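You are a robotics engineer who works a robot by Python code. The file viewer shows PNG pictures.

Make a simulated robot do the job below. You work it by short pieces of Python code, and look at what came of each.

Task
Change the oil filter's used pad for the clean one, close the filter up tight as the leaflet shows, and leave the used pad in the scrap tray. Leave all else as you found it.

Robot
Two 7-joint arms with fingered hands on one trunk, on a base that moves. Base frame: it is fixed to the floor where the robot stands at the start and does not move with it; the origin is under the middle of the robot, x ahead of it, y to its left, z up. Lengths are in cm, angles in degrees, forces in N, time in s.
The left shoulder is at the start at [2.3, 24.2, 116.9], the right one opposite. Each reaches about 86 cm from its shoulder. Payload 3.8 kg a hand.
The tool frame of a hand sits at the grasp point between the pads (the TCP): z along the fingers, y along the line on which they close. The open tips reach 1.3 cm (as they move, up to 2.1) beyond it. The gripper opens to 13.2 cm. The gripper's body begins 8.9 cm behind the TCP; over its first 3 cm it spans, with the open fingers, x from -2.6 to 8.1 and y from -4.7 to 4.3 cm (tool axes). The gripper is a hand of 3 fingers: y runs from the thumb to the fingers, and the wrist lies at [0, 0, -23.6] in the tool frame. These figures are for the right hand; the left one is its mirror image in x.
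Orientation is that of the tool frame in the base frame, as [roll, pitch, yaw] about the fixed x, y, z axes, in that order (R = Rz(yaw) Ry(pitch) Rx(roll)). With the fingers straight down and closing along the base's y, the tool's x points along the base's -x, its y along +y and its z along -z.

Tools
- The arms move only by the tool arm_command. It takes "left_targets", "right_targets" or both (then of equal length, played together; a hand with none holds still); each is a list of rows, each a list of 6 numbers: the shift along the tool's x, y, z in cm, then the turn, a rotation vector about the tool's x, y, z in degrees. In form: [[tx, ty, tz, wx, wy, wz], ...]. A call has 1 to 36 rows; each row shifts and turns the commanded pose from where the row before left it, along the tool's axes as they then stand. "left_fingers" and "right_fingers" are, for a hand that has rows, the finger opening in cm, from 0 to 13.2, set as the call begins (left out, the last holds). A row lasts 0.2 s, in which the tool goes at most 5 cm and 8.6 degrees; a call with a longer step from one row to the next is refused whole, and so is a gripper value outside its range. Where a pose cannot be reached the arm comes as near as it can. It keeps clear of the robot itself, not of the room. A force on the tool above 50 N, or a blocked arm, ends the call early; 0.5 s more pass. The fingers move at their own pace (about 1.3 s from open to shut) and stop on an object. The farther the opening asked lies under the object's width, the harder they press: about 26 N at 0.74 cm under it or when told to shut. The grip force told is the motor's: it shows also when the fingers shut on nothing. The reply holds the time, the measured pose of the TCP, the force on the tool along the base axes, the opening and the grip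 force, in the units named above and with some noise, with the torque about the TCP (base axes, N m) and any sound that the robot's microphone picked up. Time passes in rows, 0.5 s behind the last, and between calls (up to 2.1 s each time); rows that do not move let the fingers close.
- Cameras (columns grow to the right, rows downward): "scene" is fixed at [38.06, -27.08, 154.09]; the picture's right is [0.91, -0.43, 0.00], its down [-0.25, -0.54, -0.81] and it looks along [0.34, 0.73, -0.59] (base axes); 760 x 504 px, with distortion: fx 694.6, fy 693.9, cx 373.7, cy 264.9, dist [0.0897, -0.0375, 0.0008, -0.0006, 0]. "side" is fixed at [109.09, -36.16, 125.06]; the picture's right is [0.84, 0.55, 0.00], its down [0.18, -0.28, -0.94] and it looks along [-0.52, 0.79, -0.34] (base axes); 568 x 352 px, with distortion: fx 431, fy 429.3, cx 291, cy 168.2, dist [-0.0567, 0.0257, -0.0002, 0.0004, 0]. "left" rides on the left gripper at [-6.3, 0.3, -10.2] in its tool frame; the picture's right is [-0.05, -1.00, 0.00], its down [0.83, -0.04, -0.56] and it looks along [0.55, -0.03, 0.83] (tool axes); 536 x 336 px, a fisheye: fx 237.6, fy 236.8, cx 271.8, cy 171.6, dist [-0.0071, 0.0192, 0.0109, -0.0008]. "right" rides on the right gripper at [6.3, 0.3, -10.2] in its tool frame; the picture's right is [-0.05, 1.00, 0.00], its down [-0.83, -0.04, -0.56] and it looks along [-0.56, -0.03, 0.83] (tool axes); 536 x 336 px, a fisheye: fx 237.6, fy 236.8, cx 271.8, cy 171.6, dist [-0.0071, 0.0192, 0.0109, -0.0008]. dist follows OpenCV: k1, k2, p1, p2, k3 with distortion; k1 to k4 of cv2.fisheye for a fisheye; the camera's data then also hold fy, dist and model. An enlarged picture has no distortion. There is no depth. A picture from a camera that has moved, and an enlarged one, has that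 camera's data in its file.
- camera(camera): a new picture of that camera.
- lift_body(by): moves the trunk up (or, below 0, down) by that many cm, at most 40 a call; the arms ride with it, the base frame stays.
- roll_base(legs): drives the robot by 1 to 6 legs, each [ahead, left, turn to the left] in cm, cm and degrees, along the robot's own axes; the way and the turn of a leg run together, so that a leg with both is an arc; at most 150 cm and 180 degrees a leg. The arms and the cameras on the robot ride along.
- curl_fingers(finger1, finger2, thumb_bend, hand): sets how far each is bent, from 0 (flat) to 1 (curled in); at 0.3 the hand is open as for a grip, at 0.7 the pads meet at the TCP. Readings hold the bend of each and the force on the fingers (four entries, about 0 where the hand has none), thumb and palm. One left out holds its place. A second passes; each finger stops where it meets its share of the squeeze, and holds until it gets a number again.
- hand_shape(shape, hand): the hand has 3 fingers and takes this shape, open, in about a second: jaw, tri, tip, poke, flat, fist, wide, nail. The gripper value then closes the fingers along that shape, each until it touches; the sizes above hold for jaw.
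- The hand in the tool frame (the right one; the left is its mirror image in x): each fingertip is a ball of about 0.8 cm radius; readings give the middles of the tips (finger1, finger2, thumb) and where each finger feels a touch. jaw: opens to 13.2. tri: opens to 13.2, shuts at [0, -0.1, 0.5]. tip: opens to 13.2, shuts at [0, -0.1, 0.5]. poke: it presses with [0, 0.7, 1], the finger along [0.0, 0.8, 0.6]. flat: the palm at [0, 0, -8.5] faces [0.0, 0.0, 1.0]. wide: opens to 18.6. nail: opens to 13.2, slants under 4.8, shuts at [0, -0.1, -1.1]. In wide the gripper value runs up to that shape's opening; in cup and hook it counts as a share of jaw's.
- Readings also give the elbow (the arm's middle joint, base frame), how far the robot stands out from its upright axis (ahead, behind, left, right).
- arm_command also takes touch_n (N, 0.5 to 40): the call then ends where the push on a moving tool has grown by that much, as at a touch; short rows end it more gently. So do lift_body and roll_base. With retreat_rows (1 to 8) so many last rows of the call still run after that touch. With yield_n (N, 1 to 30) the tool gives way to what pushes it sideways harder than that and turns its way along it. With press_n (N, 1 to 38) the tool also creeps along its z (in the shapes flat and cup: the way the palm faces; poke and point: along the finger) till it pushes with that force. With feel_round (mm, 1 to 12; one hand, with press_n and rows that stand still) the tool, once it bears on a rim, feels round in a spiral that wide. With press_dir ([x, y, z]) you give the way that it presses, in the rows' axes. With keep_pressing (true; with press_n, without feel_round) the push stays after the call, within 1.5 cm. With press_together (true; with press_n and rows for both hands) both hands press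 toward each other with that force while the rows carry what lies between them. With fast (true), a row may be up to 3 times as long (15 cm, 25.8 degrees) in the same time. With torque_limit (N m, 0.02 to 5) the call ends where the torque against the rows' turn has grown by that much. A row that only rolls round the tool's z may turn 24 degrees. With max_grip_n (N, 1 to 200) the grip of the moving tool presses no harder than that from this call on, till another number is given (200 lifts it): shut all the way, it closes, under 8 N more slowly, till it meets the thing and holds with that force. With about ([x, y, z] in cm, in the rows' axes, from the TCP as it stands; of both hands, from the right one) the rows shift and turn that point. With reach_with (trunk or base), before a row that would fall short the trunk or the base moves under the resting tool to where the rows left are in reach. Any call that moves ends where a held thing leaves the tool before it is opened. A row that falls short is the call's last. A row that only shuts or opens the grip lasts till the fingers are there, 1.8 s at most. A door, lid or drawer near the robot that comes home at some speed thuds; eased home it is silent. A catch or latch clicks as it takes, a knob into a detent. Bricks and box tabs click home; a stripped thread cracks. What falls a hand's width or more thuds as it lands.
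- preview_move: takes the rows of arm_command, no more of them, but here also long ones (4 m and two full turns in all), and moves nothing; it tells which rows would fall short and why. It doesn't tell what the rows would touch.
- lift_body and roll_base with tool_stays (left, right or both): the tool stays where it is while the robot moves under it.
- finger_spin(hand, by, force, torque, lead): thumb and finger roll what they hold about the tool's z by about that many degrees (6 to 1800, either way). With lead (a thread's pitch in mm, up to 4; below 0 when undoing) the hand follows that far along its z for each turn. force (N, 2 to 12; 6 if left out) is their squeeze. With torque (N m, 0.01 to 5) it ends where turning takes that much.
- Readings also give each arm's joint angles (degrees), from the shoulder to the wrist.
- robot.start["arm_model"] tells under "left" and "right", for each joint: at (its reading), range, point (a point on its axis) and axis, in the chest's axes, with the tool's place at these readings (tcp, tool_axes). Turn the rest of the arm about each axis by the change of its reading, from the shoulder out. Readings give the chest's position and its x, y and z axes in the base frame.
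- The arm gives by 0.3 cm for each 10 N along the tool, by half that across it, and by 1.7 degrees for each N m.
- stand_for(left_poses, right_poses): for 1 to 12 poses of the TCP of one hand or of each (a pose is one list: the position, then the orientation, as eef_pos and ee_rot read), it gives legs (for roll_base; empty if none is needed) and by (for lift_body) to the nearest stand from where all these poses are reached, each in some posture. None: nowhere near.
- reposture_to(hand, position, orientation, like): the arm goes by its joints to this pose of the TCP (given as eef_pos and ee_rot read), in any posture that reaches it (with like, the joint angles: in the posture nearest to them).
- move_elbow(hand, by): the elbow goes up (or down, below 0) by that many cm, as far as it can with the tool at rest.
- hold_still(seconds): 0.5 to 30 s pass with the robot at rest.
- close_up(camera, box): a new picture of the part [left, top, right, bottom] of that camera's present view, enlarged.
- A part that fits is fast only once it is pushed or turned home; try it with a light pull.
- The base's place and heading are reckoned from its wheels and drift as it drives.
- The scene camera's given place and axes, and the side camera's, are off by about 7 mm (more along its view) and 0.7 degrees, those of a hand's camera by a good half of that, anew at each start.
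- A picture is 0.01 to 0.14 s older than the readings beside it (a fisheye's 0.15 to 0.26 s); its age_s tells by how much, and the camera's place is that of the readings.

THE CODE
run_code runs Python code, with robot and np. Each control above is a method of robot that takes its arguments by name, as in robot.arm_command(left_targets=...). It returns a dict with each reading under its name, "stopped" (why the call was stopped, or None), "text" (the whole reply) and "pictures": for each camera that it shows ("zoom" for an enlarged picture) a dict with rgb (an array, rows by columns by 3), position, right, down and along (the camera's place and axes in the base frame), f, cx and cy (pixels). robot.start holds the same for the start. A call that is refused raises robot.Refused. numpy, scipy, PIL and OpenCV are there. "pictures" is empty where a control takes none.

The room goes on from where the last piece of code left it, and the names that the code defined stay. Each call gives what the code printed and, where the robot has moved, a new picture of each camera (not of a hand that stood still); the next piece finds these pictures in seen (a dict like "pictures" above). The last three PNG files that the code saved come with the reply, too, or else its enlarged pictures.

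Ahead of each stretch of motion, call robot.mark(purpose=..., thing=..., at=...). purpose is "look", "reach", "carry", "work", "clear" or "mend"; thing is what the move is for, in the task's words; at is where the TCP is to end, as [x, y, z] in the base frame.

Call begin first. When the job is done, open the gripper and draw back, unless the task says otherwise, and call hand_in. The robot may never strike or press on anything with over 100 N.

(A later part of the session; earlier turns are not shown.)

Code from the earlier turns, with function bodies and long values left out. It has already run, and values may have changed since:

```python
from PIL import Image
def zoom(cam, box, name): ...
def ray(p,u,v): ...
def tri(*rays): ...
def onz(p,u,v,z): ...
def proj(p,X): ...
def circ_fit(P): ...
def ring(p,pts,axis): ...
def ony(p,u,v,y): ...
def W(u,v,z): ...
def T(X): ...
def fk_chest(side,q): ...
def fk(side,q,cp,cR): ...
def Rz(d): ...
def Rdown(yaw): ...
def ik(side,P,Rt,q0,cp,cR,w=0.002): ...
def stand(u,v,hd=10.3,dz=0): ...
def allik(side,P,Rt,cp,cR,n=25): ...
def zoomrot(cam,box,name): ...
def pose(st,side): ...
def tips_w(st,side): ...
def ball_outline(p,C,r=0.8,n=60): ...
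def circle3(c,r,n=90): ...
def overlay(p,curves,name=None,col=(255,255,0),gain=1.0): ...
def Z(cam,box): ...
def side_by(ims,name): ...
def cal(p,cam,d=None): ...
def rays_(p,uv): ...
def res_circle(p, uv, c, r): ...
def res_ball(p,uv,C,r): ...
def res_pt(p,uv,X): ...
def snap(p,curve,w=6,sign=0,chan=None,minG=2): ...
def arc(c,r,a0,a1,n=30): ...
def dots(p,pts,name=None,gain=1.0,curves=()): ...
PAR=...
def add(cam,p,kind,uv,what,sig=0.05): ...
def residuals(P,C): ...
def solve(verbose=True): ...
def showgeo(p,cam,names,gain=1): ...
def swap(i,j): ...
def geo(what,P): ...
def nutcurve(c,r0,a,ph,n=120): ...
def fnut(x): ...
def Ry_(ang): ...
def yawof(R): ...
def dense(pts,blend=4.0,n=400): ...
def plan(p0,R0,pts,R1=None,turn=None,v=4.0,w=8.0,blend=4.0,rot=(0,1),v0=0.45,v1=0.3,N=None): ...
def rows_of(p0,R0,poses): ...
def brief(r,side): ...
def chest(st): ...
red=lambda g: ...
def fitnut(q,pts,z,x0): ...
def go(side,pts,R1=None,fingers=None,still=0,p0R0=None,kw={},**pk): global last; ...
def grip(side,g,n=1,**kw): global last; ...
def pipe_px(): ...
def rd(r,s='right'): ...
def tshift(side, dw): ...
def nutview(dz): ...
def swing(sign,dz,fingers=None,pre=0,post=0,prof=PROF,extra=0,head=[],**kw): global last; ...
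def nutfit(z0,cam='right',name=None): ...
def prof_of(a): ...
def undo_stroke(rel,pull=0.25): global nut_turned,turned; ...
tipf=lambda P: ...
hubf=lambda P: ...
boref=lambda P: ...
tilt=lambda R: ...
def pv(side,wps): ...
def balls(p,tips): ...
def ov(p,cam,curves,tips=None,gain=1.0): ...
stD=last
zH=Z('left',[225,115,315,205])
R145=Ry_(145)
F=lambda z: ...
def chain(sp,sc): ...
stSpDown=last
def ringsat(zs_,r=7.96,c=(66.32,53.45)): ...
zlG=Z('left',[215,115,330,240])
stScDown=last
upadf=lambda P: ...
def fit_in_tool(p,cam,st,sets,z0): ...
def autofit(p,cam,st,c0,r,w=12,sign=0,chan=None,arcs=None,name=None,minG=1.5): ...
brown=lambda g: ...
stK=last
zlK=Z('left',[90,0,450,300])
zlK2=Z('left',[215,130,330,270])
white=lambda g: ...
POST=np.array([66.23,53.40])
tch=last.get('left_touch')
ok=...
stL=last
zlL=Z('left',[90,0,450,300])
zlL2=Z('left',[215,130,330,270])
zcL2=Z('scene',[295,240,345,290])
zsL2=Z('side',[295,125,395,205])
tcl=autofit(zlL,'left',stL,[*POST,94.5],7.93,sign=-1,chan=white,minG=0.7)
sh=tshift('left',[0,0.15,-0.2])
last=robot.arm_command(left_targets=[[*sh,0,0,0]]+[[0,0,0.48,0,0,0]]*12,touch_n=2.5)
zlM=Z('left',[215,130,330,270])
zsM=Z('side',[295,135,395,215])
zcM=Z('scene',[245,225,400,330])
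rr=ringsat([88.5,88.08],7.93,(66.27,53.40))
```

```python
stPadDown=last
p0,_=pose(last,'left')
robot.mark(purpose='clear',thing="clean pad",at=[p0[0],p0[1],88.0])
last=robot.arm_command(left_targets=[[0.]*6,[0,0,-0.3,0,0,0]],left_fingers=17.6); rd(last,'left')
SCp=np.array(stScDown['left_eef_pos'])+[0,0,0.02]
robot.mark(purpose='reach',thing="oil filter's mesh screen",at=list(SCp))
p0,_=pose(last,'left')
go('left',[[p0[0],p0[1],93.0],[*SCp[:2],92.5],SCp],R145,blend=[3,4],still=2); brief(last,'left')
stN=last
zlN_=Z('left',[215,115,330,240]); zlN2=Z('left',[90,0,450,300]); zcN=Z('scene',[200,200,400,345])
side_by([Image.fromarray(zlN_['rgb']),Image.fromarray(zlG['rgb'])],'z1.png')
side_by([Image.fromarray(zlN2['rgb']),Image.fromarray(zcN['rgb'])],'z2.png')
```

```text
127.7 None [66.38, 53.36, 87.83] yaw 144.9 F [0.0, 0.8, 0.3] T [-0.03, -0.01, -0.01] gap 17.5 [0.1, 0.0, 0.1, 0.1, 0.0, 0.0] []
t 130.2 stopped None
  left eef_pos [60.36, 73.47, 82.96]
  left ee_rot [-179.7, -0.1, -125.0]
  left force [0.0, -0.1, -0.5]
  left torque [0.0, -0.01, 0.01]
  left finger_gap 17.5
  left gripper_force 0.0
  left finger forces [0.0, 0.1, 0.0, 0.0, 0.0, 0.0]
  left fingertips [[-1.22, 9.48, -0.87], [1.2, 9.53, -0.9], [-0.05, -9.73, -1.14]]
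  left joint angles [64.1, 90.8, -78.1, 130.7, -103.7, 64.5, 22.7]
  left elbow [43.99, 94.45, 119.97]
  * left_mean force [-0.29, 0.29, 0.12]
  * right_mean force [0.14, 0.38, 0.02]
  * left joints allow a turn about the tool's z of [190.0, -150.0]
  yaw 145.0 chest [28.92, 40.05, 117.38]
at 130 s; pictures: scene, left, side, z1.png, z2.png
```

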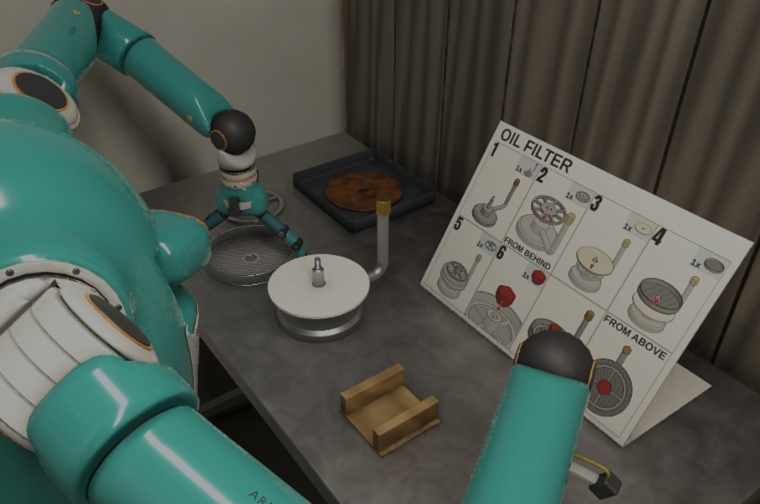

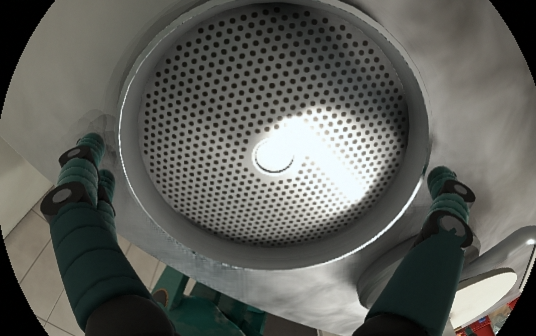

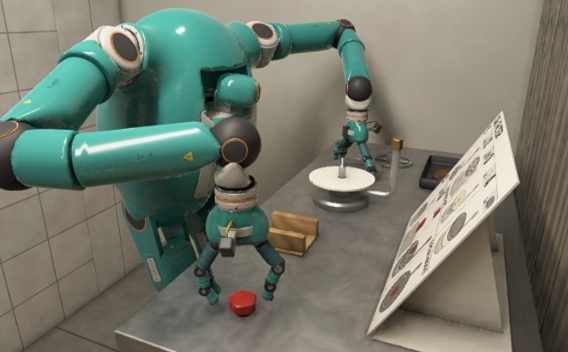

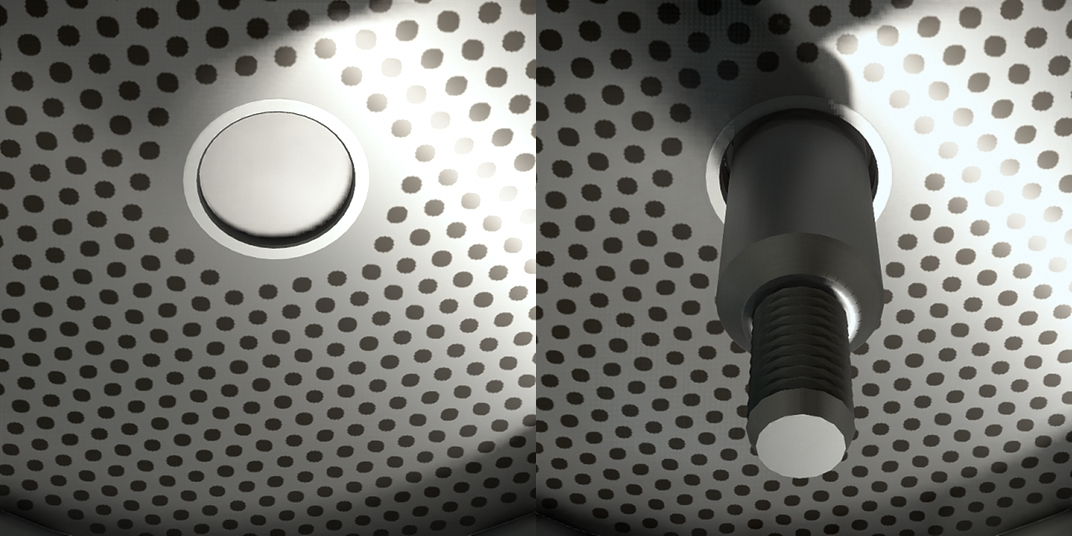

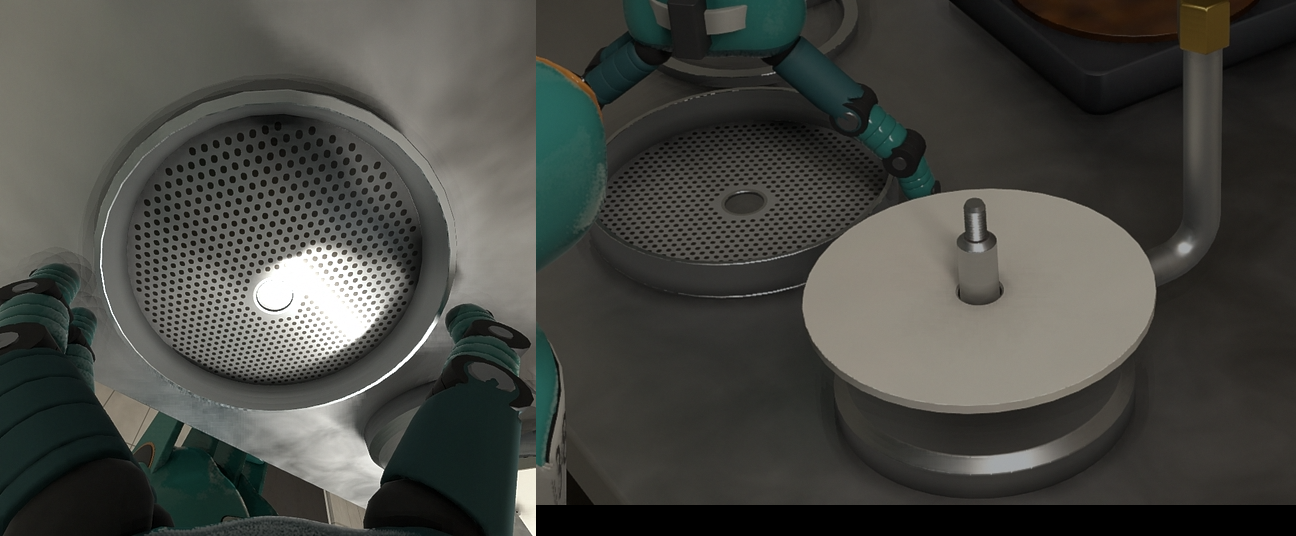

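```python
last=robot.arm_command(left_targets=[[0.02,-0.2,-0.15,0,0,0]]+[[0.]*6]*4,left_fingers=13.0,max_grip_n=10); rd(last,'left'); print(last.get('left_touch'),last['left_fingertips'])
POST=np.array([66.24,53.48])
tch=last.get('left_touch')
if tch is not None and len(tch)==3:
    robot.mark(purpose='carry',thing="oil filter's mesh screen",at=[*POST,89.3])
    last=robot.arm_command(left_targets=[[0,0,-0.5,0,0,0]]*2); rd(last,'left'); print(last.get('left_touch'))
    tch=last.get('left_touch')
    if tch is not None and len(tch)==3 and max(t[2] for t in tch)<-0.7:
        p0,_=pose(last,'left')
        go('left',[[p0[0],p0[1],97.0],F(97.6),F(95.0)],R145,blend=[4.5,2.0],v0=0.3,still=2); brief(last,'left')
stO=last
zlO=Z('left',[215,115,330,240]); zcO=Z('scene',[295,235,345,285]); zsO=Z('side',[295,125,395,205])
side_by([ov(zlO,'left',[circle3(tipf(PAR),0.4)]),ov(zcO,'scene',[circle3(tipf(PAR),0.4)],gain=1.4)],'z1.png')
side_by([ov(zsO,'side',[circle3(tipf(PAR),0.4)])],'z2.png')
```

```text
131.3 None [60.67, 73.11, 83.47] yaw 145.0 F [-0.15, 0.25, 2.24] T [0.0, 0.0, 0.02] gap 15.34 [6.4, 4.3, 0.1, 0.0, 11.2, 0.0] []
[[-1.13, 7.74, -0.96], [1.03, 7.95, -0.85], [0.0, -7.98, -0.79]] [[-1.23, 8.56, -0.15], [1.16, 8.62, -0.19], [-0.06, -8.67, -0.38]]
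132.2 None [60.67, 73.08, 84.26] yaw 145.0 F [-0.1, -0.9, -2.3] T [0.02, -0.01, 0.01] gap 15.44 [6.7, 4.5, 0.0, 0.1, 11.5, 0.1] []
[[-1.08, 7.81, -0.85], [1.0, 7.84, -0.78], [-0.03, -7.9, -0.83]]
t 134.9 stopped None
  left eef_pos [66.34, 53.67, 94.96]
  left ee_rot [-179.9, 0.2, -125.0]
  left force [0.8, 0.1, -1.5]
  left torque [0.03, -0.03, -0.01]
  left finger_gap 15.43
  left gripper_force 10.1
  left finger forces [6.5, 4.5, 0.0, 0.0, 11.1, 0.1]
  left fingertips [[-1.23, 8.56, -0.15], [1.16, 8.62, -0.19], [0.03, -8.61, -0.32]]
  left joint angles [89.5, 59.2, -72.2, 122.7, -88.4, 86.6, 46.8]
  left elbow [58.88, 82.41, 120.33]
  * left_mean force [-0.27, -0.23, -1.95]
  * left_touch [[-1.11, 7.77, -0.85], [0.98, 7.93, -0.83], [-0.01, -7.9, -0.76]]
  * right_mean force [0.27, 0.05, -0.13]
  * left joints allow a turn about the tool's z of [210.0, -120.0]
  yaw 145.0 chest [28.84, 40.07, 117.4]
at 135 s; pictures: scene, left, side, z1.png, z2.png
```

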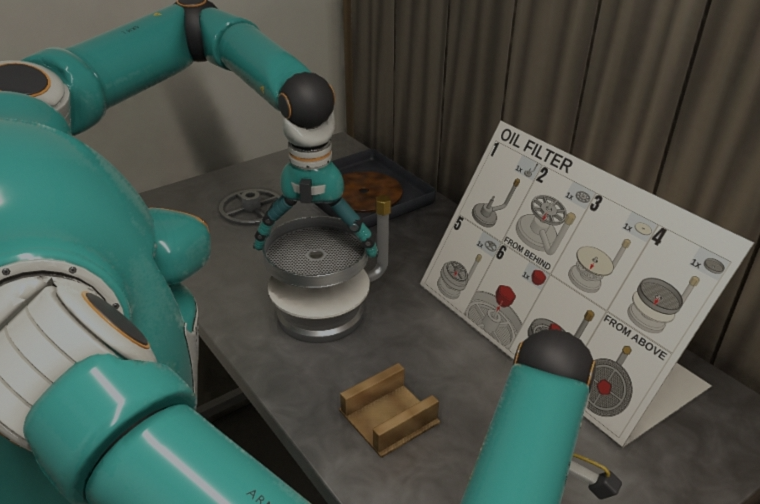

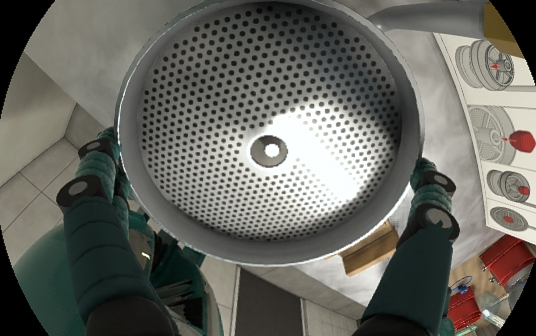

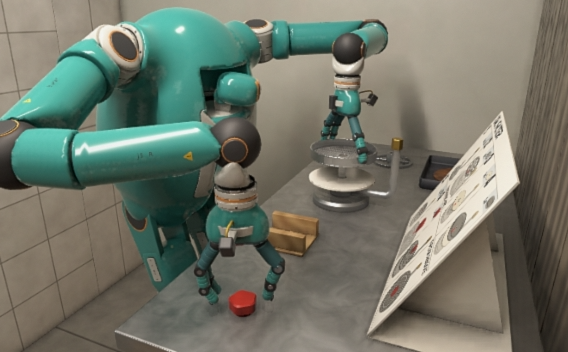

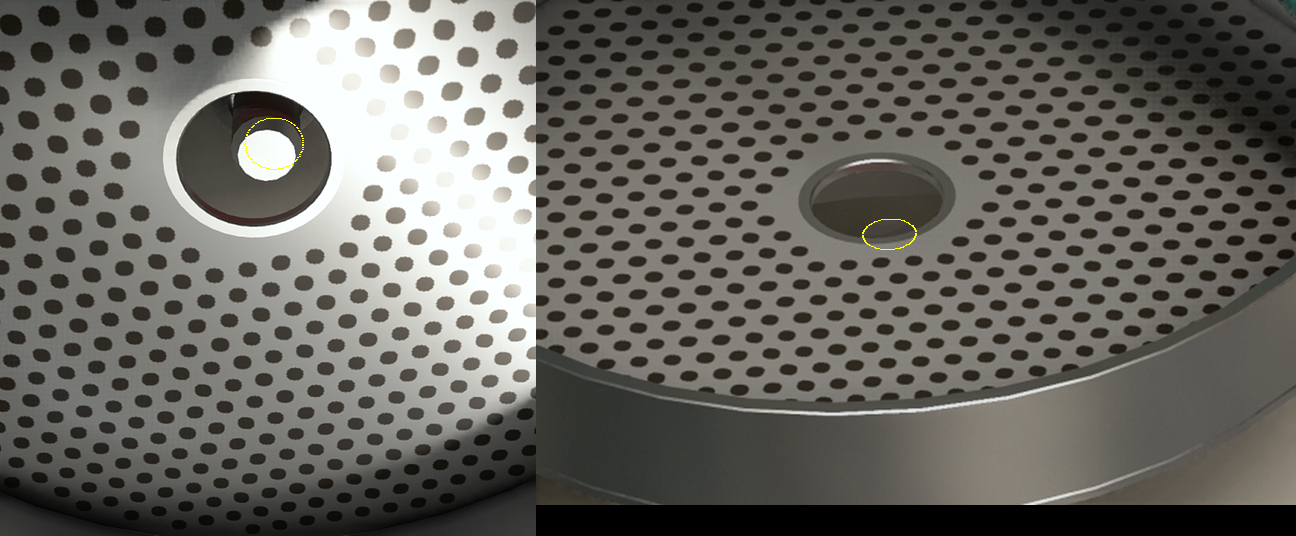

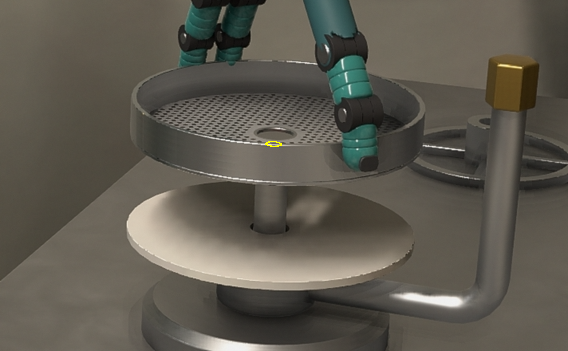

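```python
q=cal(zlO,'left')
zfl=last['left_eef_pos'][2]+0.82-1.95
h=circ_fit([onz(q,u,v,zfl) for u,v in [(163,158),(345,158),(254,78),(254,238)]]); s_=onz(q,267,155,PAR['z_tip']); print(h,s_)
qc=cal(zcO,'scene'); print('scene hole',onz(qc,341,197,zfl),'tip',tipf(PAR))
d=s_[:2]-h[0]; print(d)
sh=tshift('left',[d[0],d[1],-0.1])
if np.linalg.norm(d)<0.6:
    last=robot.arm_command(left_targets=[[*sh,0,0,0]]+[[0,0,0.48,0,0,0]]*12,touch_n=4); rd(last,'left'); print(last.get('left_touch'))
zlM=Z('left',[215,115,330,260]); zsM=Z('side',[295,135,395,215]); zcM=Z('scene',[245,225,400,330])
rr=ringsat([90.62,88.5,88.08],7.95,(66.29,53.45))
side_by([Image.fromarray(zlM['rgb']),ov(zcM,'scene',rr)],'z1.png'); side_by([ov(zsM,'side',rr)],'z2.png')
```

```text
(array([66.  , 53.49]), np.float64(1.2289013928887484), np.float64(0.0024571079866024803)) [66.09 53.31 93.43]
scene hole [66.26 53.85 93.83] tip [66.26 53.4  93.43]
[ 0.09 -0.19]
138.2 stopped in row 13 (left hand): the force on the tool changed by as much as was asked; the commanded pose now lies on the row's line, as far along as the tool got [66.31, 53.34, 89.75] yaw 145.0 F [1.0, -0.3, -1.7] T [-0.02, -0.03, -0.02] gap 15.55 [6.0, 4.4, 0.0, 0.0, 10.8, 0.0] []
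[[-1.14, 7.84, -0.83], [0.98, 7.81, -0.82], [-0.07, -7.86, -0.67]]
at 138 s; pictures: scene, left, side, z1.png, z2.png
```

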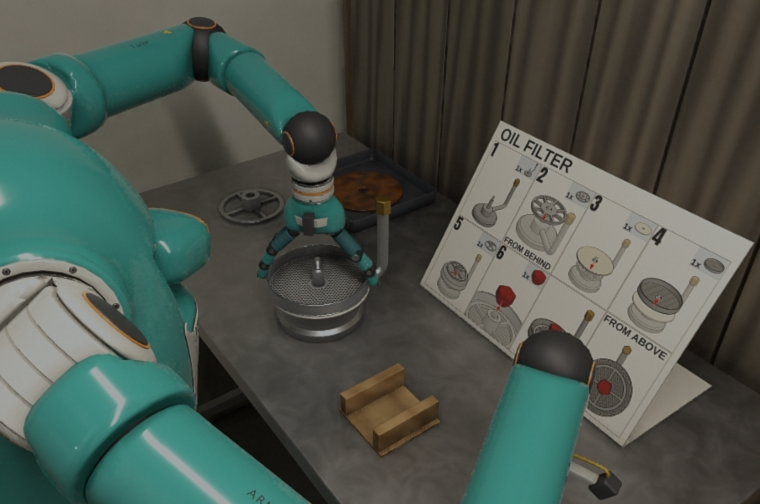

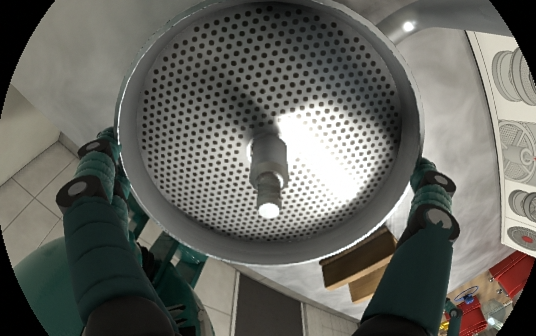

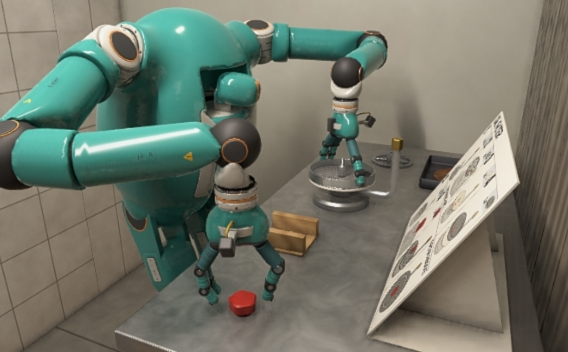

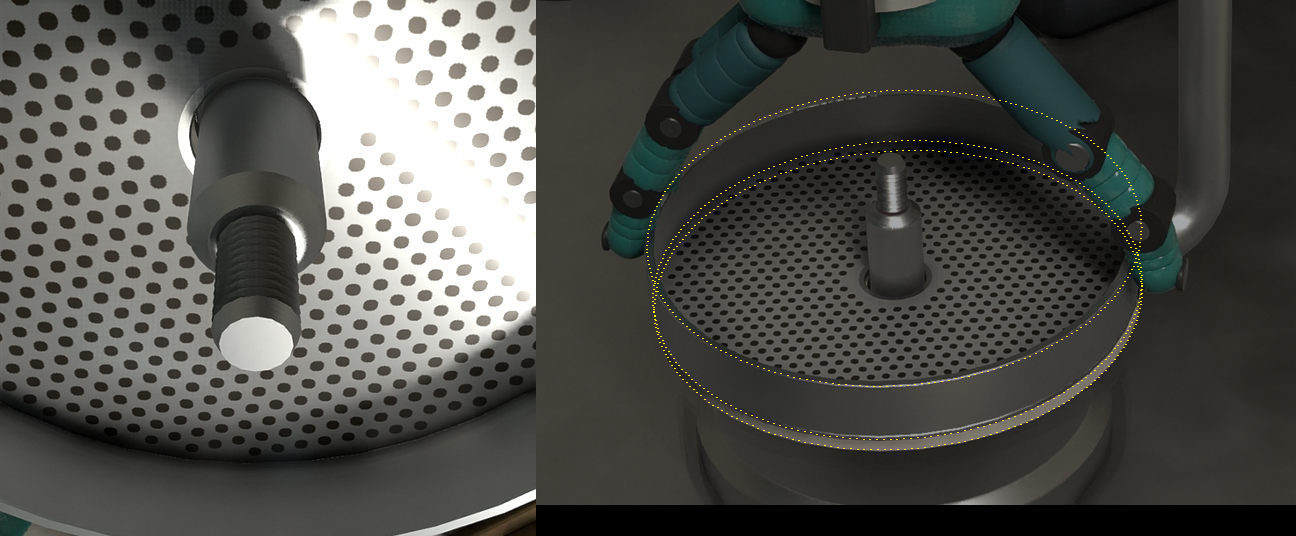

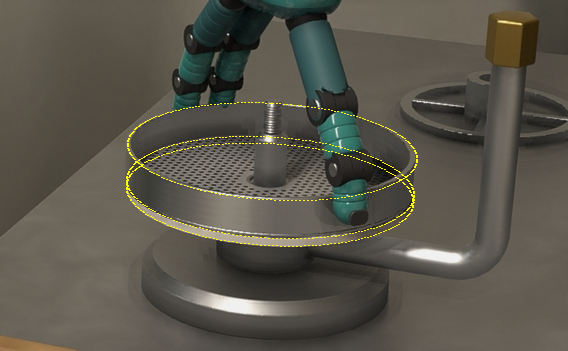

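```python
stScBack=last
p0,_=pose(last,'left')
robot.mark(purpose='clear',thing="oil filter's mesh screen",at=[p0[0],p0[1],94.5])
last=robot.arm_command(left_targets=[[0.]*6,[0.]*6,[0,0,-0.8,0,0,0],[0,0,-1.8,0,0,0],[0,0,-2.2,0,0,0]],left_fingers=17.6); rd(last,'left')
SPp=np.array(stSpDown['left_eef_pos'])
robot.mark(purpose='reach',thing="oil filter's hold-down spider",at=list(SPp))
p0,_=pose(last,'left')
go('left',[[p0[0],p0[1]+1,97.5],W(2,20,96),[*SPp[:2],92.0],SPp+[0,0,0.7]],R145,blend=[2,8,4],fingers=5.9,still=2); brief(last,'left')
stP=last
zlP=Z('left',[225,115,315,205]); zcP=Z('scene',[215,170,290,230]); zcN=Z('scene',[245,225,400,330])
side_by([Image.fromarray(zlP['rgb']),ov(zcP,'scene',[],tips_w(last,'left'),1.4)],'z1.png'); side_by([ov(zcN,'scene',rr)],'z2.png')
```

```text
140.4 None [66.28, 53.3, 94.47] yaw 145.0 F [1.0, 0.3, 0.2] T [0.02, -0.03, 0.0] gap 17.72 [0.0, 0.0, 0.0, 0.0, 0.0, 0.0] []
t 143.6 stopped None
  left eef_pos [65.71, 90.11, 85.57]
  left ee_rot [180.0, -0.2, -125.1]
  left force [0.9, 0.3, -0.2]
  left torque [0.04, 0.02, -0.01]
  left finger_gap 5.9
  left gripper_force 0.1
  left finger forces [0.0, 0.0, 0.0, 0.0, 0.0, 0.0]
  left fingertips [[-1.28, 3.69, 0.51], [1.21, 3.73, 0.55], [-0.01, -3.9, 0.47]]
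  left joint angles [63.6, 100.0, -77.9, 103.6, -83.0, 61.3, -18.0]
  left elbow [40.06, 95.05, 123.43]
  * left_mean force [0.27, -0.61, -0.57]
  * right_mean force [-0.36, 0.14, 0.1]
  * left joints allow a turn about the tool's z of [150.0, -190.0]
  yaw 144.9 chest [28.97, 39.98, 117.27]
at 144 s; pictures: scene, left, side, z1.png, z2.png
```

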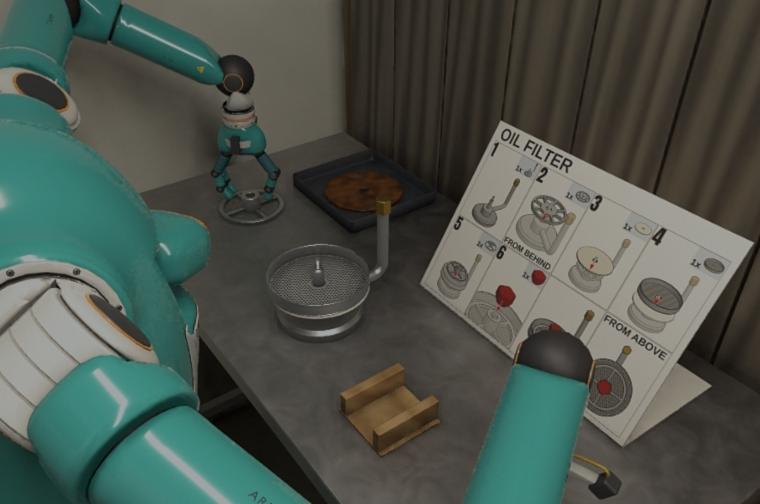

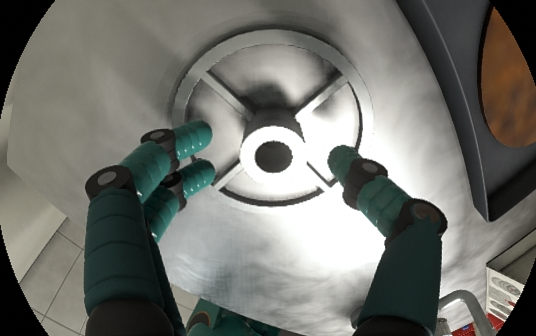

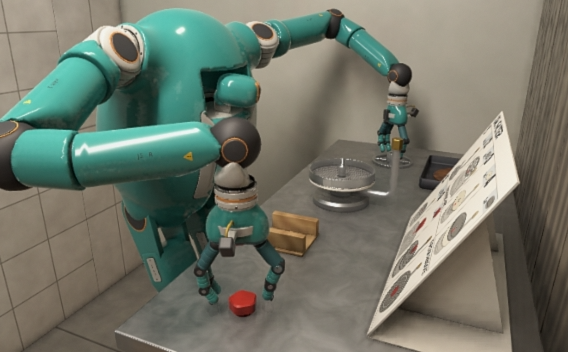

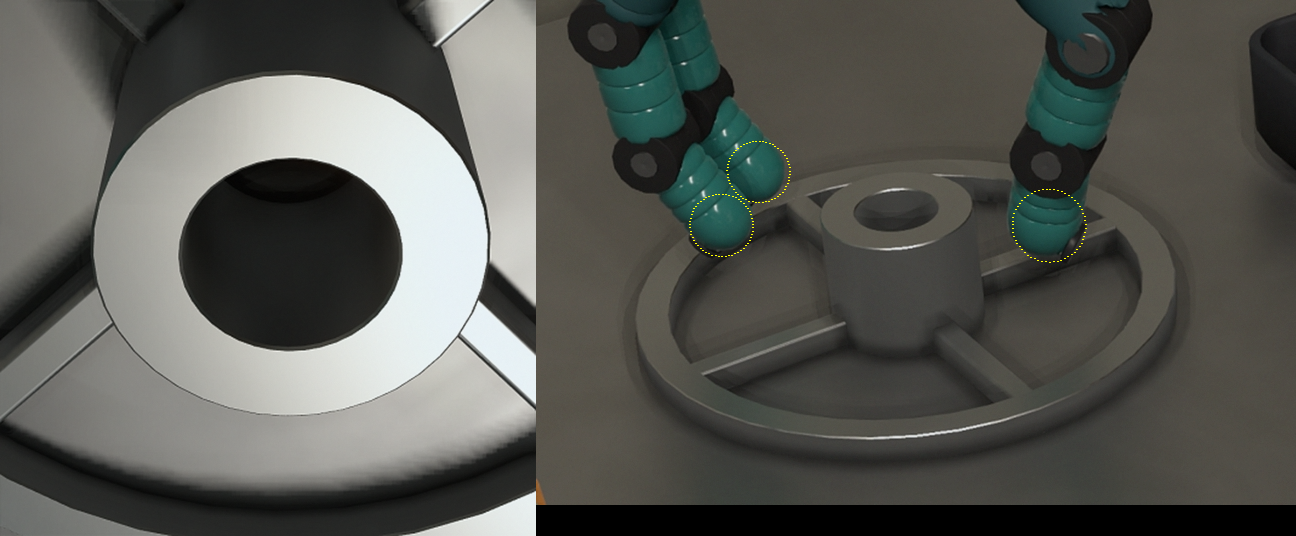

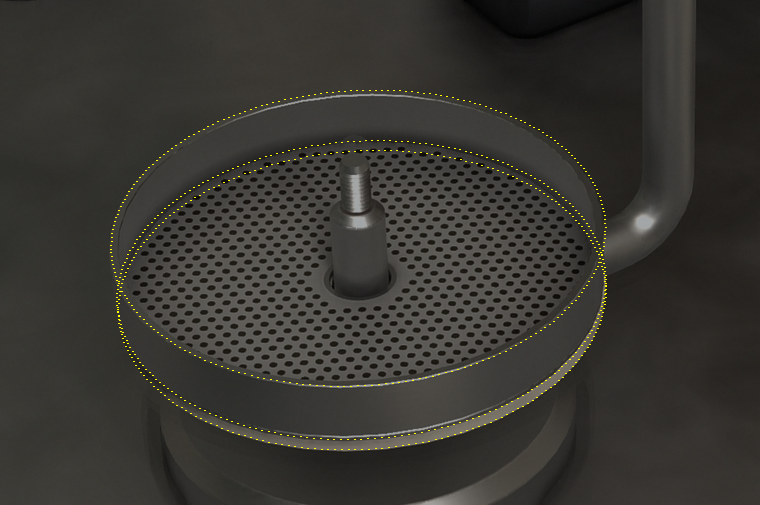

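```python
t0=fit_in_tool(zH,'left',stD,[([(76,290),(498,278),(287,106),(287,465)],1.78,0)],91.7); print('first grip',t0)
t1=fit_in_tool(zlP,'left',stP,[([(93,250),(489,240),(290,75),(290,415)],1.78,0)],85.3); print('now',t1)
d=t1[0]-t0[0]; print(d)
last=robot.arm_command(left_targets=[[d[0],d[1],0.45,0,0,0],[0,0,0.25,0,0,0]]); rd(last,'left')
last=robot.arm_command(left_targets=[[0.]*6]*4,left_fingers=0,max_grip_n=11); rd(last,'left'); print(last.get('left_touch'),last['left_fingertips'])
POST=np.array([66.2,53.40])
tch=last.get('left_touch')
if tch is not None and len(tch)==3 and min(last['left_finger forces'][:2])>1.5:
    robot.mark(purpose='carry',thing="oil filter's hold-down spider",at=[*POST,91.2])
    last=robot.arm_command(left_targets=[[0,0,-0.5,0,0,0]]*2); rd(last,'left'); print(last.get('left_touch'))
    tch=last.get('left_touch')
    if tch is not None and len(tch)==3 and last['left_force'][2]<-1.5:
        p0,_=pose(last,'left')
        go('left',[[p0[0],p0[1],94.0],W(0.5,15,99),F(99.3),F(96.6)],R145,blend=[4.5,7,2.0],v0=0.3,still=2); brief(last,'left')
stQ=last
zlQ=Z('left',[225,115,315,205]); zlQ2=Z('left',[150,10,400,240]); zcQ=Z('scene',[285,225,355,295]); zsQ=Z('side',[305,125,385,195])
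side_by([ov(zlQ,'left',[circle3(tipf(PAR),0.4)]),ov(zcQ,'scene',[circle3(tipf(PAR),0.4)],gain=1.4)],'z1.png')
side_by([Image.fromarray(zlQ2['rgb']),ov(zsQ,'side',[circle3(tipf(PAR),0.4)])],'z2.png')
```

```text
first grip (array([ 0.  , -0.14, -0.52]), array([66.32, 53.35, 91.74]), 0.017454010835866243)
now (array([ 0.15, -0.13,  0.36]), array([65.73, 89.91, 85.21]), 0.01443286336331347)
[0.15 0.01 0.88]
144.2 None [65.68, 90.18, 84.85] yaw 144.9 F [-0.1, 0.0, -0.7] T [-0.01, -0.02, -0.01] gap 5.9 [0.1, 0.0, 0.0, 0.0, 0.1, 0.0] []
146.8 None [65.7, 90.15, 84.81] yaw 144.9 F [-0.01, -0.04, 0.04] T [-0.03, 0.03, -0.01] gap 2.9 [5.1, 4.5, 0.1, 0.0, 9.6, 0.1] []
[[-0.84, 1.41, 0.49], [0.88, 1.3, 0.48], [-0.1, -1.94, 0.33]] [[-1.18, 1.89, 0.45], [1.17, 1.77, 0.56], [-0.04, -2.47, 0.3]]
147.6 None [65.73, 89.99, 85.85] yaw 144.9 F [-1.0, 0.1, -3.3] T [0.0, 0.01, -0.01] gap 2.89 [5.1, 4.4, 0.0, 0.1, 9.3, 0.0] []
[[-0.9, 1.36, 0.54], [0.94, 1.28, 0.46], [-0.09, -1.82, 0.26]]
t 150.9 stopped None
  left eef_pos [66.37, 53.65, 96.61]
  left ee_rot [180.0, 0.0, -125.1]
  left force [0.4, -0.7, -2.4]
  left torque [-0.01, 0.0, 0.03]
  left finger_gap 2.88
  left gripper_force 10.9
  left finger forces [5.2, 4.2, 0.1, 0.0, 8.9, 0.0]
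  left fingertips [[-1.18, 1.89, 0.45], [1.17, 1.77, 0.56], [-0.04, -2.47, 0.3]]
  left joint angles [90.3, 59.3, -69.9, 122.4, -86.2, 88.5, 46.6]
  left elbow [59.2, 82.37, 120.71]
  * left_mean force [-0.2, -0.17, -3.15]
  * left_touch [[-1.02, 1.24, 0.49], [0.88, 1.28, 0.45], [-0.2, -1.86, 0.34]]
  * right_mean force [-0.32, -0.29, -0.31]
  * left joints allow a turn about the tool's z of [210.0, -120.0]
  yaw 144.9 chest [28.82, 40.11, 117.31]
at 151 s; pictures: scene, left, side, z1.png, z2.png
```

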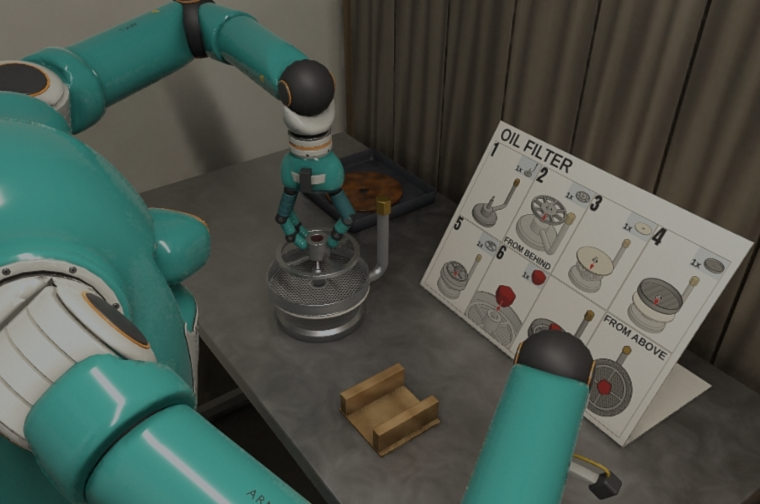

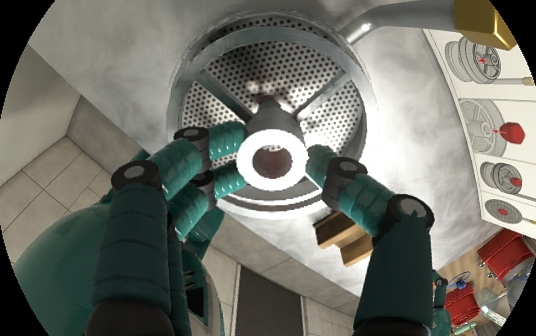

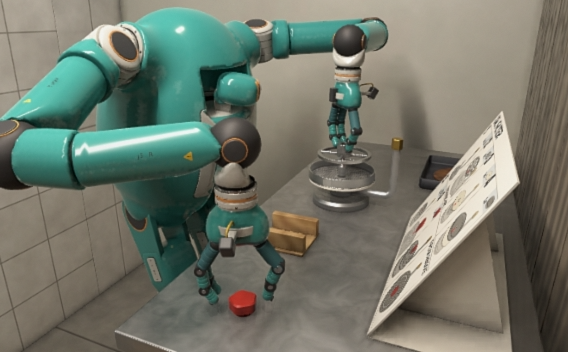

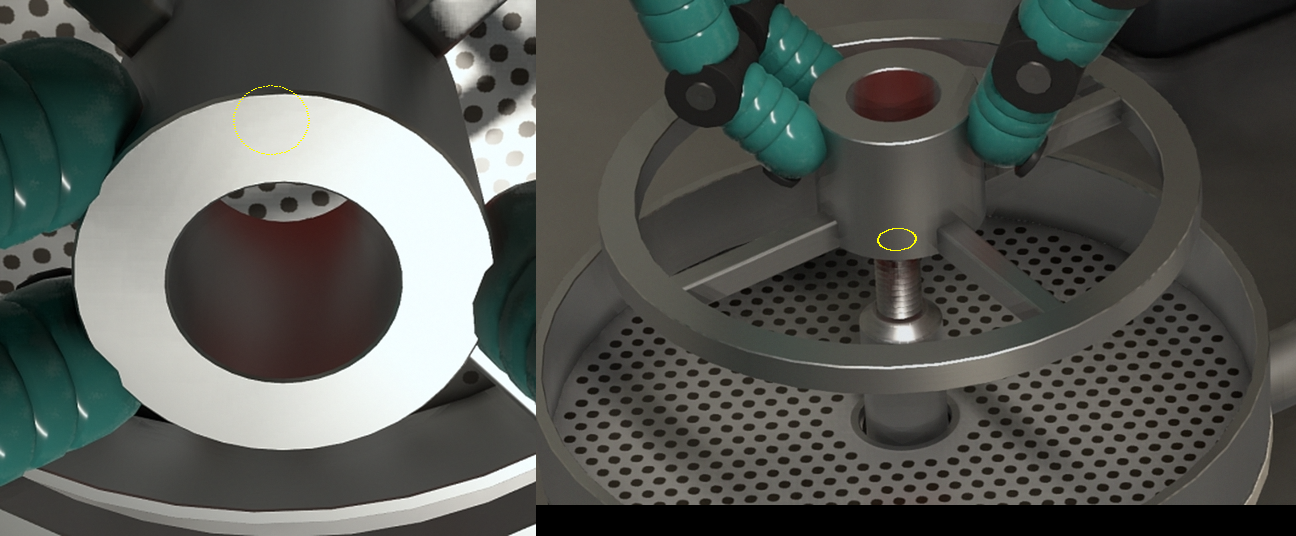

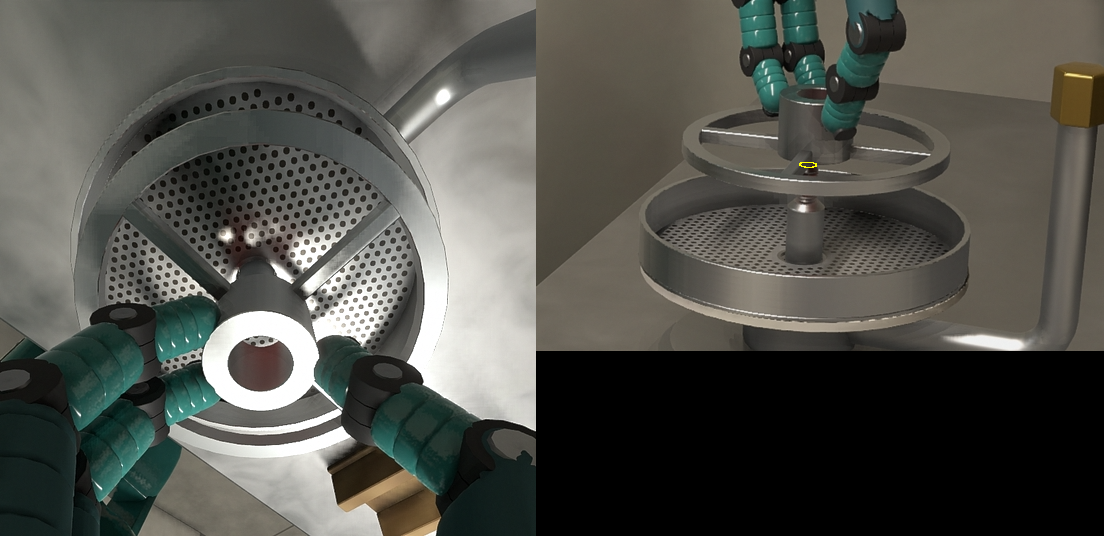

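```python
t2=fit_in_tool(zlQ,'left',stQ,[([(75,275),(492,255),(285,95),(285,450)],1.78,0),([(165,283),(403,282),(283,181),(283,383)],0.99,0)],97.1); print(t2)
qc=cal(zcQ,'scene'); qs=cal(zsQ,'side'); print('fixed',tri(ray(qc,357,95),ray(qs,272,93)))
d=np.array([66.28,53.37])-t2[1][:2]; print(d)
sh=tshift('left',[d[0],d[1],-0.1])
if np.linalg.norm(d)<0.6:
    last=robot.arm_command(left_targets=[[*sh,0,0,0]]+[[0,0,0.47,0,0,0]]*12,touch_n=5); rd(last,'left'); print(last.get('left_touch'))
zlM=Z('left',[225,115,315,205]); zsM=Z('side',[305,135,385,205]); zcM=Z('scene',[255,225,385,330])
hubc=[circle3(*hubf(PAR)),circle3(*geo('ring',PAR),200)]
side_by([Image.fromarray(zlM['rgb']),ov(zcM,'scene',hubc,gain=1.3)],'z1.png'); side_by([ov(zsM,'side',hubc)],'z2.png')
```

```text
(array([ 0.14, -0.18, -0.38]), array([66.44, 53.43, 96.99]), 0.060789758214638445)
fixed (array([66.26, 53.14, 97.15]), [0.1044183115941011, 0.10441831159407437])
[-0.16 -0.06]
154.2 stopped in row 13 (left hand): the force on the tool changed by as much as was asked; the commanded pose now lies on the row's line, as far along as the tool got [66.12, 53.46, 91.45] yaw 144.9 F [0.0, -0.7, -0.7] T [0.0, 0.04, 0.0] gap 2.88 [5.5, 4.8, 0.0, 0.1, 9.4, 0.0] []
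[[-1.08, 1.3, 0.48], [0.84, 1.27, 0.54], [-0.2, -1.94, 0.39]]
at 154 s; pictures: scene, left, side, z1.png, z2.png
```

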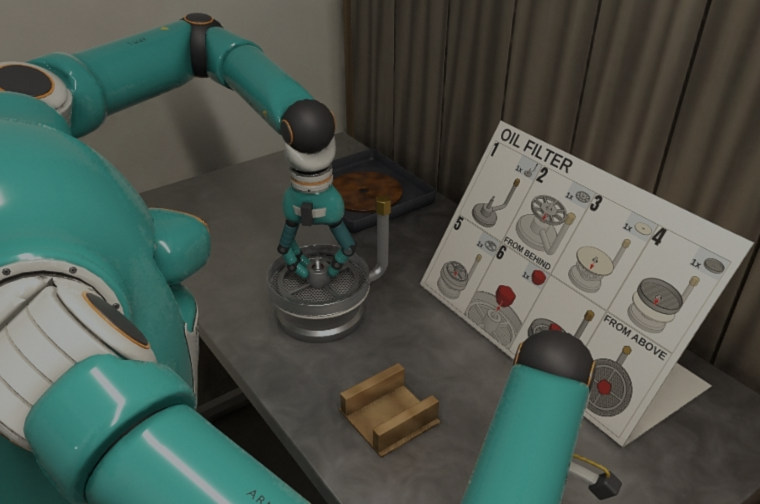

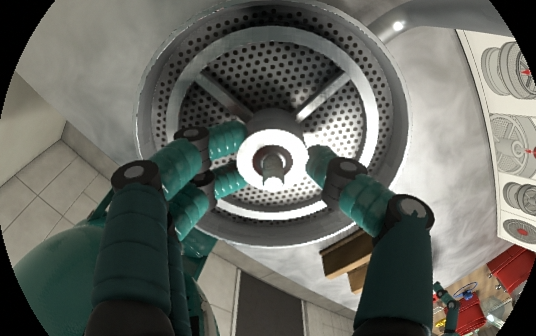

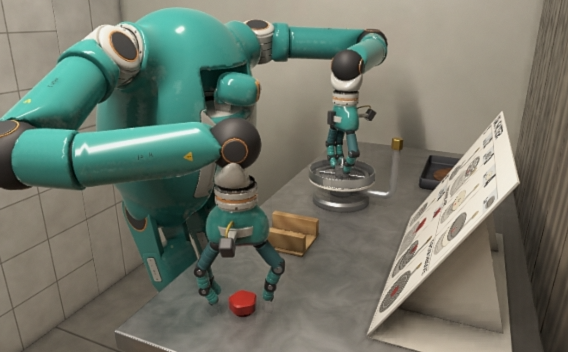

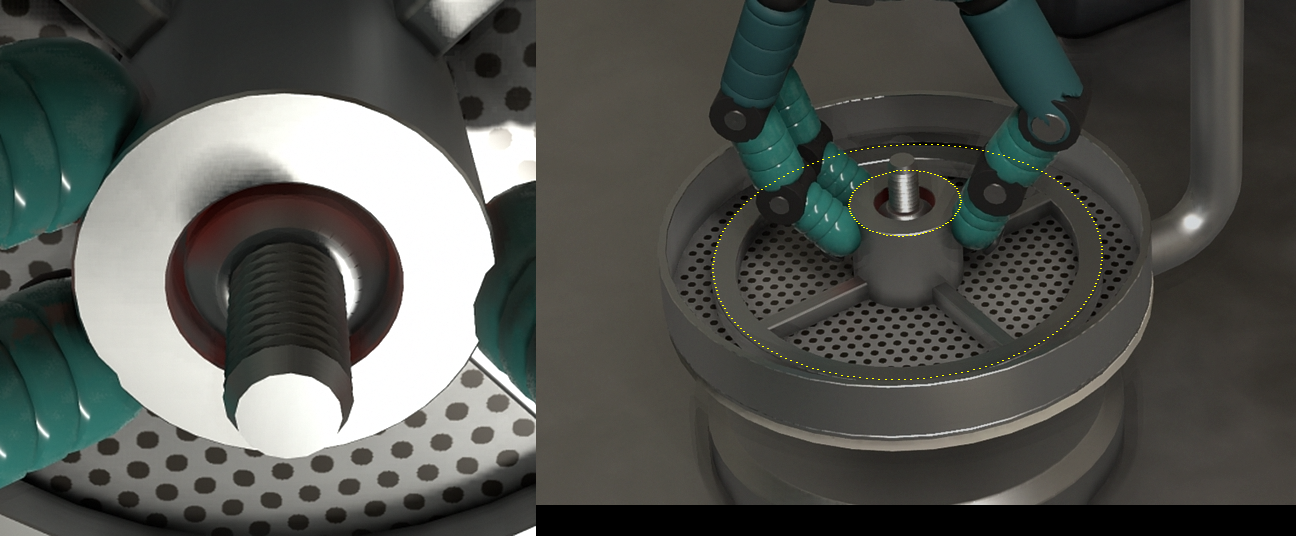

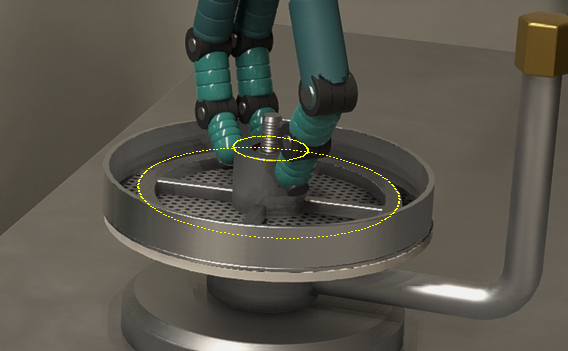

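```python
stSpBack=last
p0,_=pose(last,'left'); LW=W(6,29,101)
robot.mark(purpose='clear',thing="oil filter's hold-down spider",at=list(LW))
last=robot.arm_command(left_targets=[[0.]*6,[0,0,-0.4,0,0,0]],left_fingers=7.0); rd(last,'left')
p0,_=pose(last,'left')
go('left',[[p0[0],p0[1],99.0],W(1,16,100.5),LW],R145,blend=[3,6]); brief(last,'left')
ZT=82.33
x,rel,c=nutfit(ZT+2.6-0.15,name='z1.png'); print(x,rel,c,last['right_eef_pos'],yawof(pose(last,'right')[1]),last['right_joint angles'])
zd=Z('side',[200,260,280,330]); zcM=Z('scene',[255,225,385,330])
cv=[nutcurve([x[0],x[1],z],2.06,0.125,x[2]) for z in (ZT+2.45,ZT+0.95)]+[circle3([x[0],x[1],ZT],1.3)]
side_by([ov(zd,'side',cv,tips_w(last,'right')),ov(zcM,'scene',hubc,gain=1.3)],'z2.png')
```

```text
156.0 None [66.17, 53.57, 91.87] yaw 144.9 F [-0.5, -0.3, 0.1] T [-0.05, 0.0, -0.02] gap 6.91 [0.0, 0.0, 0.0, 0.0, 0.0, 0.1] []
t 158.6 stopped None
  left eef_pos [67.09, 82.9, 100.74]
  left ee_rot [-180.0, -0.2, -125.1]
  left force [-0.1, -0.1, 0.1]
  left torque [-0.01, 0.02, 0.01]
  left finger_gap 6.9
  left gripper_force 0.1
  left finger forces [0.1, 0.0, 0.0, 0.0, 0.0, 0.0]
  left fingertips [[-1.2, 4.21, 0.6], [1.2, 4.34, 0.46], [0.08, -4.35, 0.42]]
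  left joint angles [75.6, 101.8, -63.4, 111.5, -76.0, 85.0, -6.8]
  left elbow [39.32, 94.43, 126.42]
  * left joints allow a turn about the tool's z of [160.0, -170.0]
  yaw 144.9 chest [28.79, 40.12, 117.34]
[73.37  6.61 -4.27] 0.024391952761391167 0.004644400482011354 [72.75, 6.69, 85.35] -148.2973819516272 [42.1, 66.7, -32.2, 106.5, 72.2, -94.3, -171.0]
at 159 s; pictures: scene, left, side, z1.png, z2.png
```

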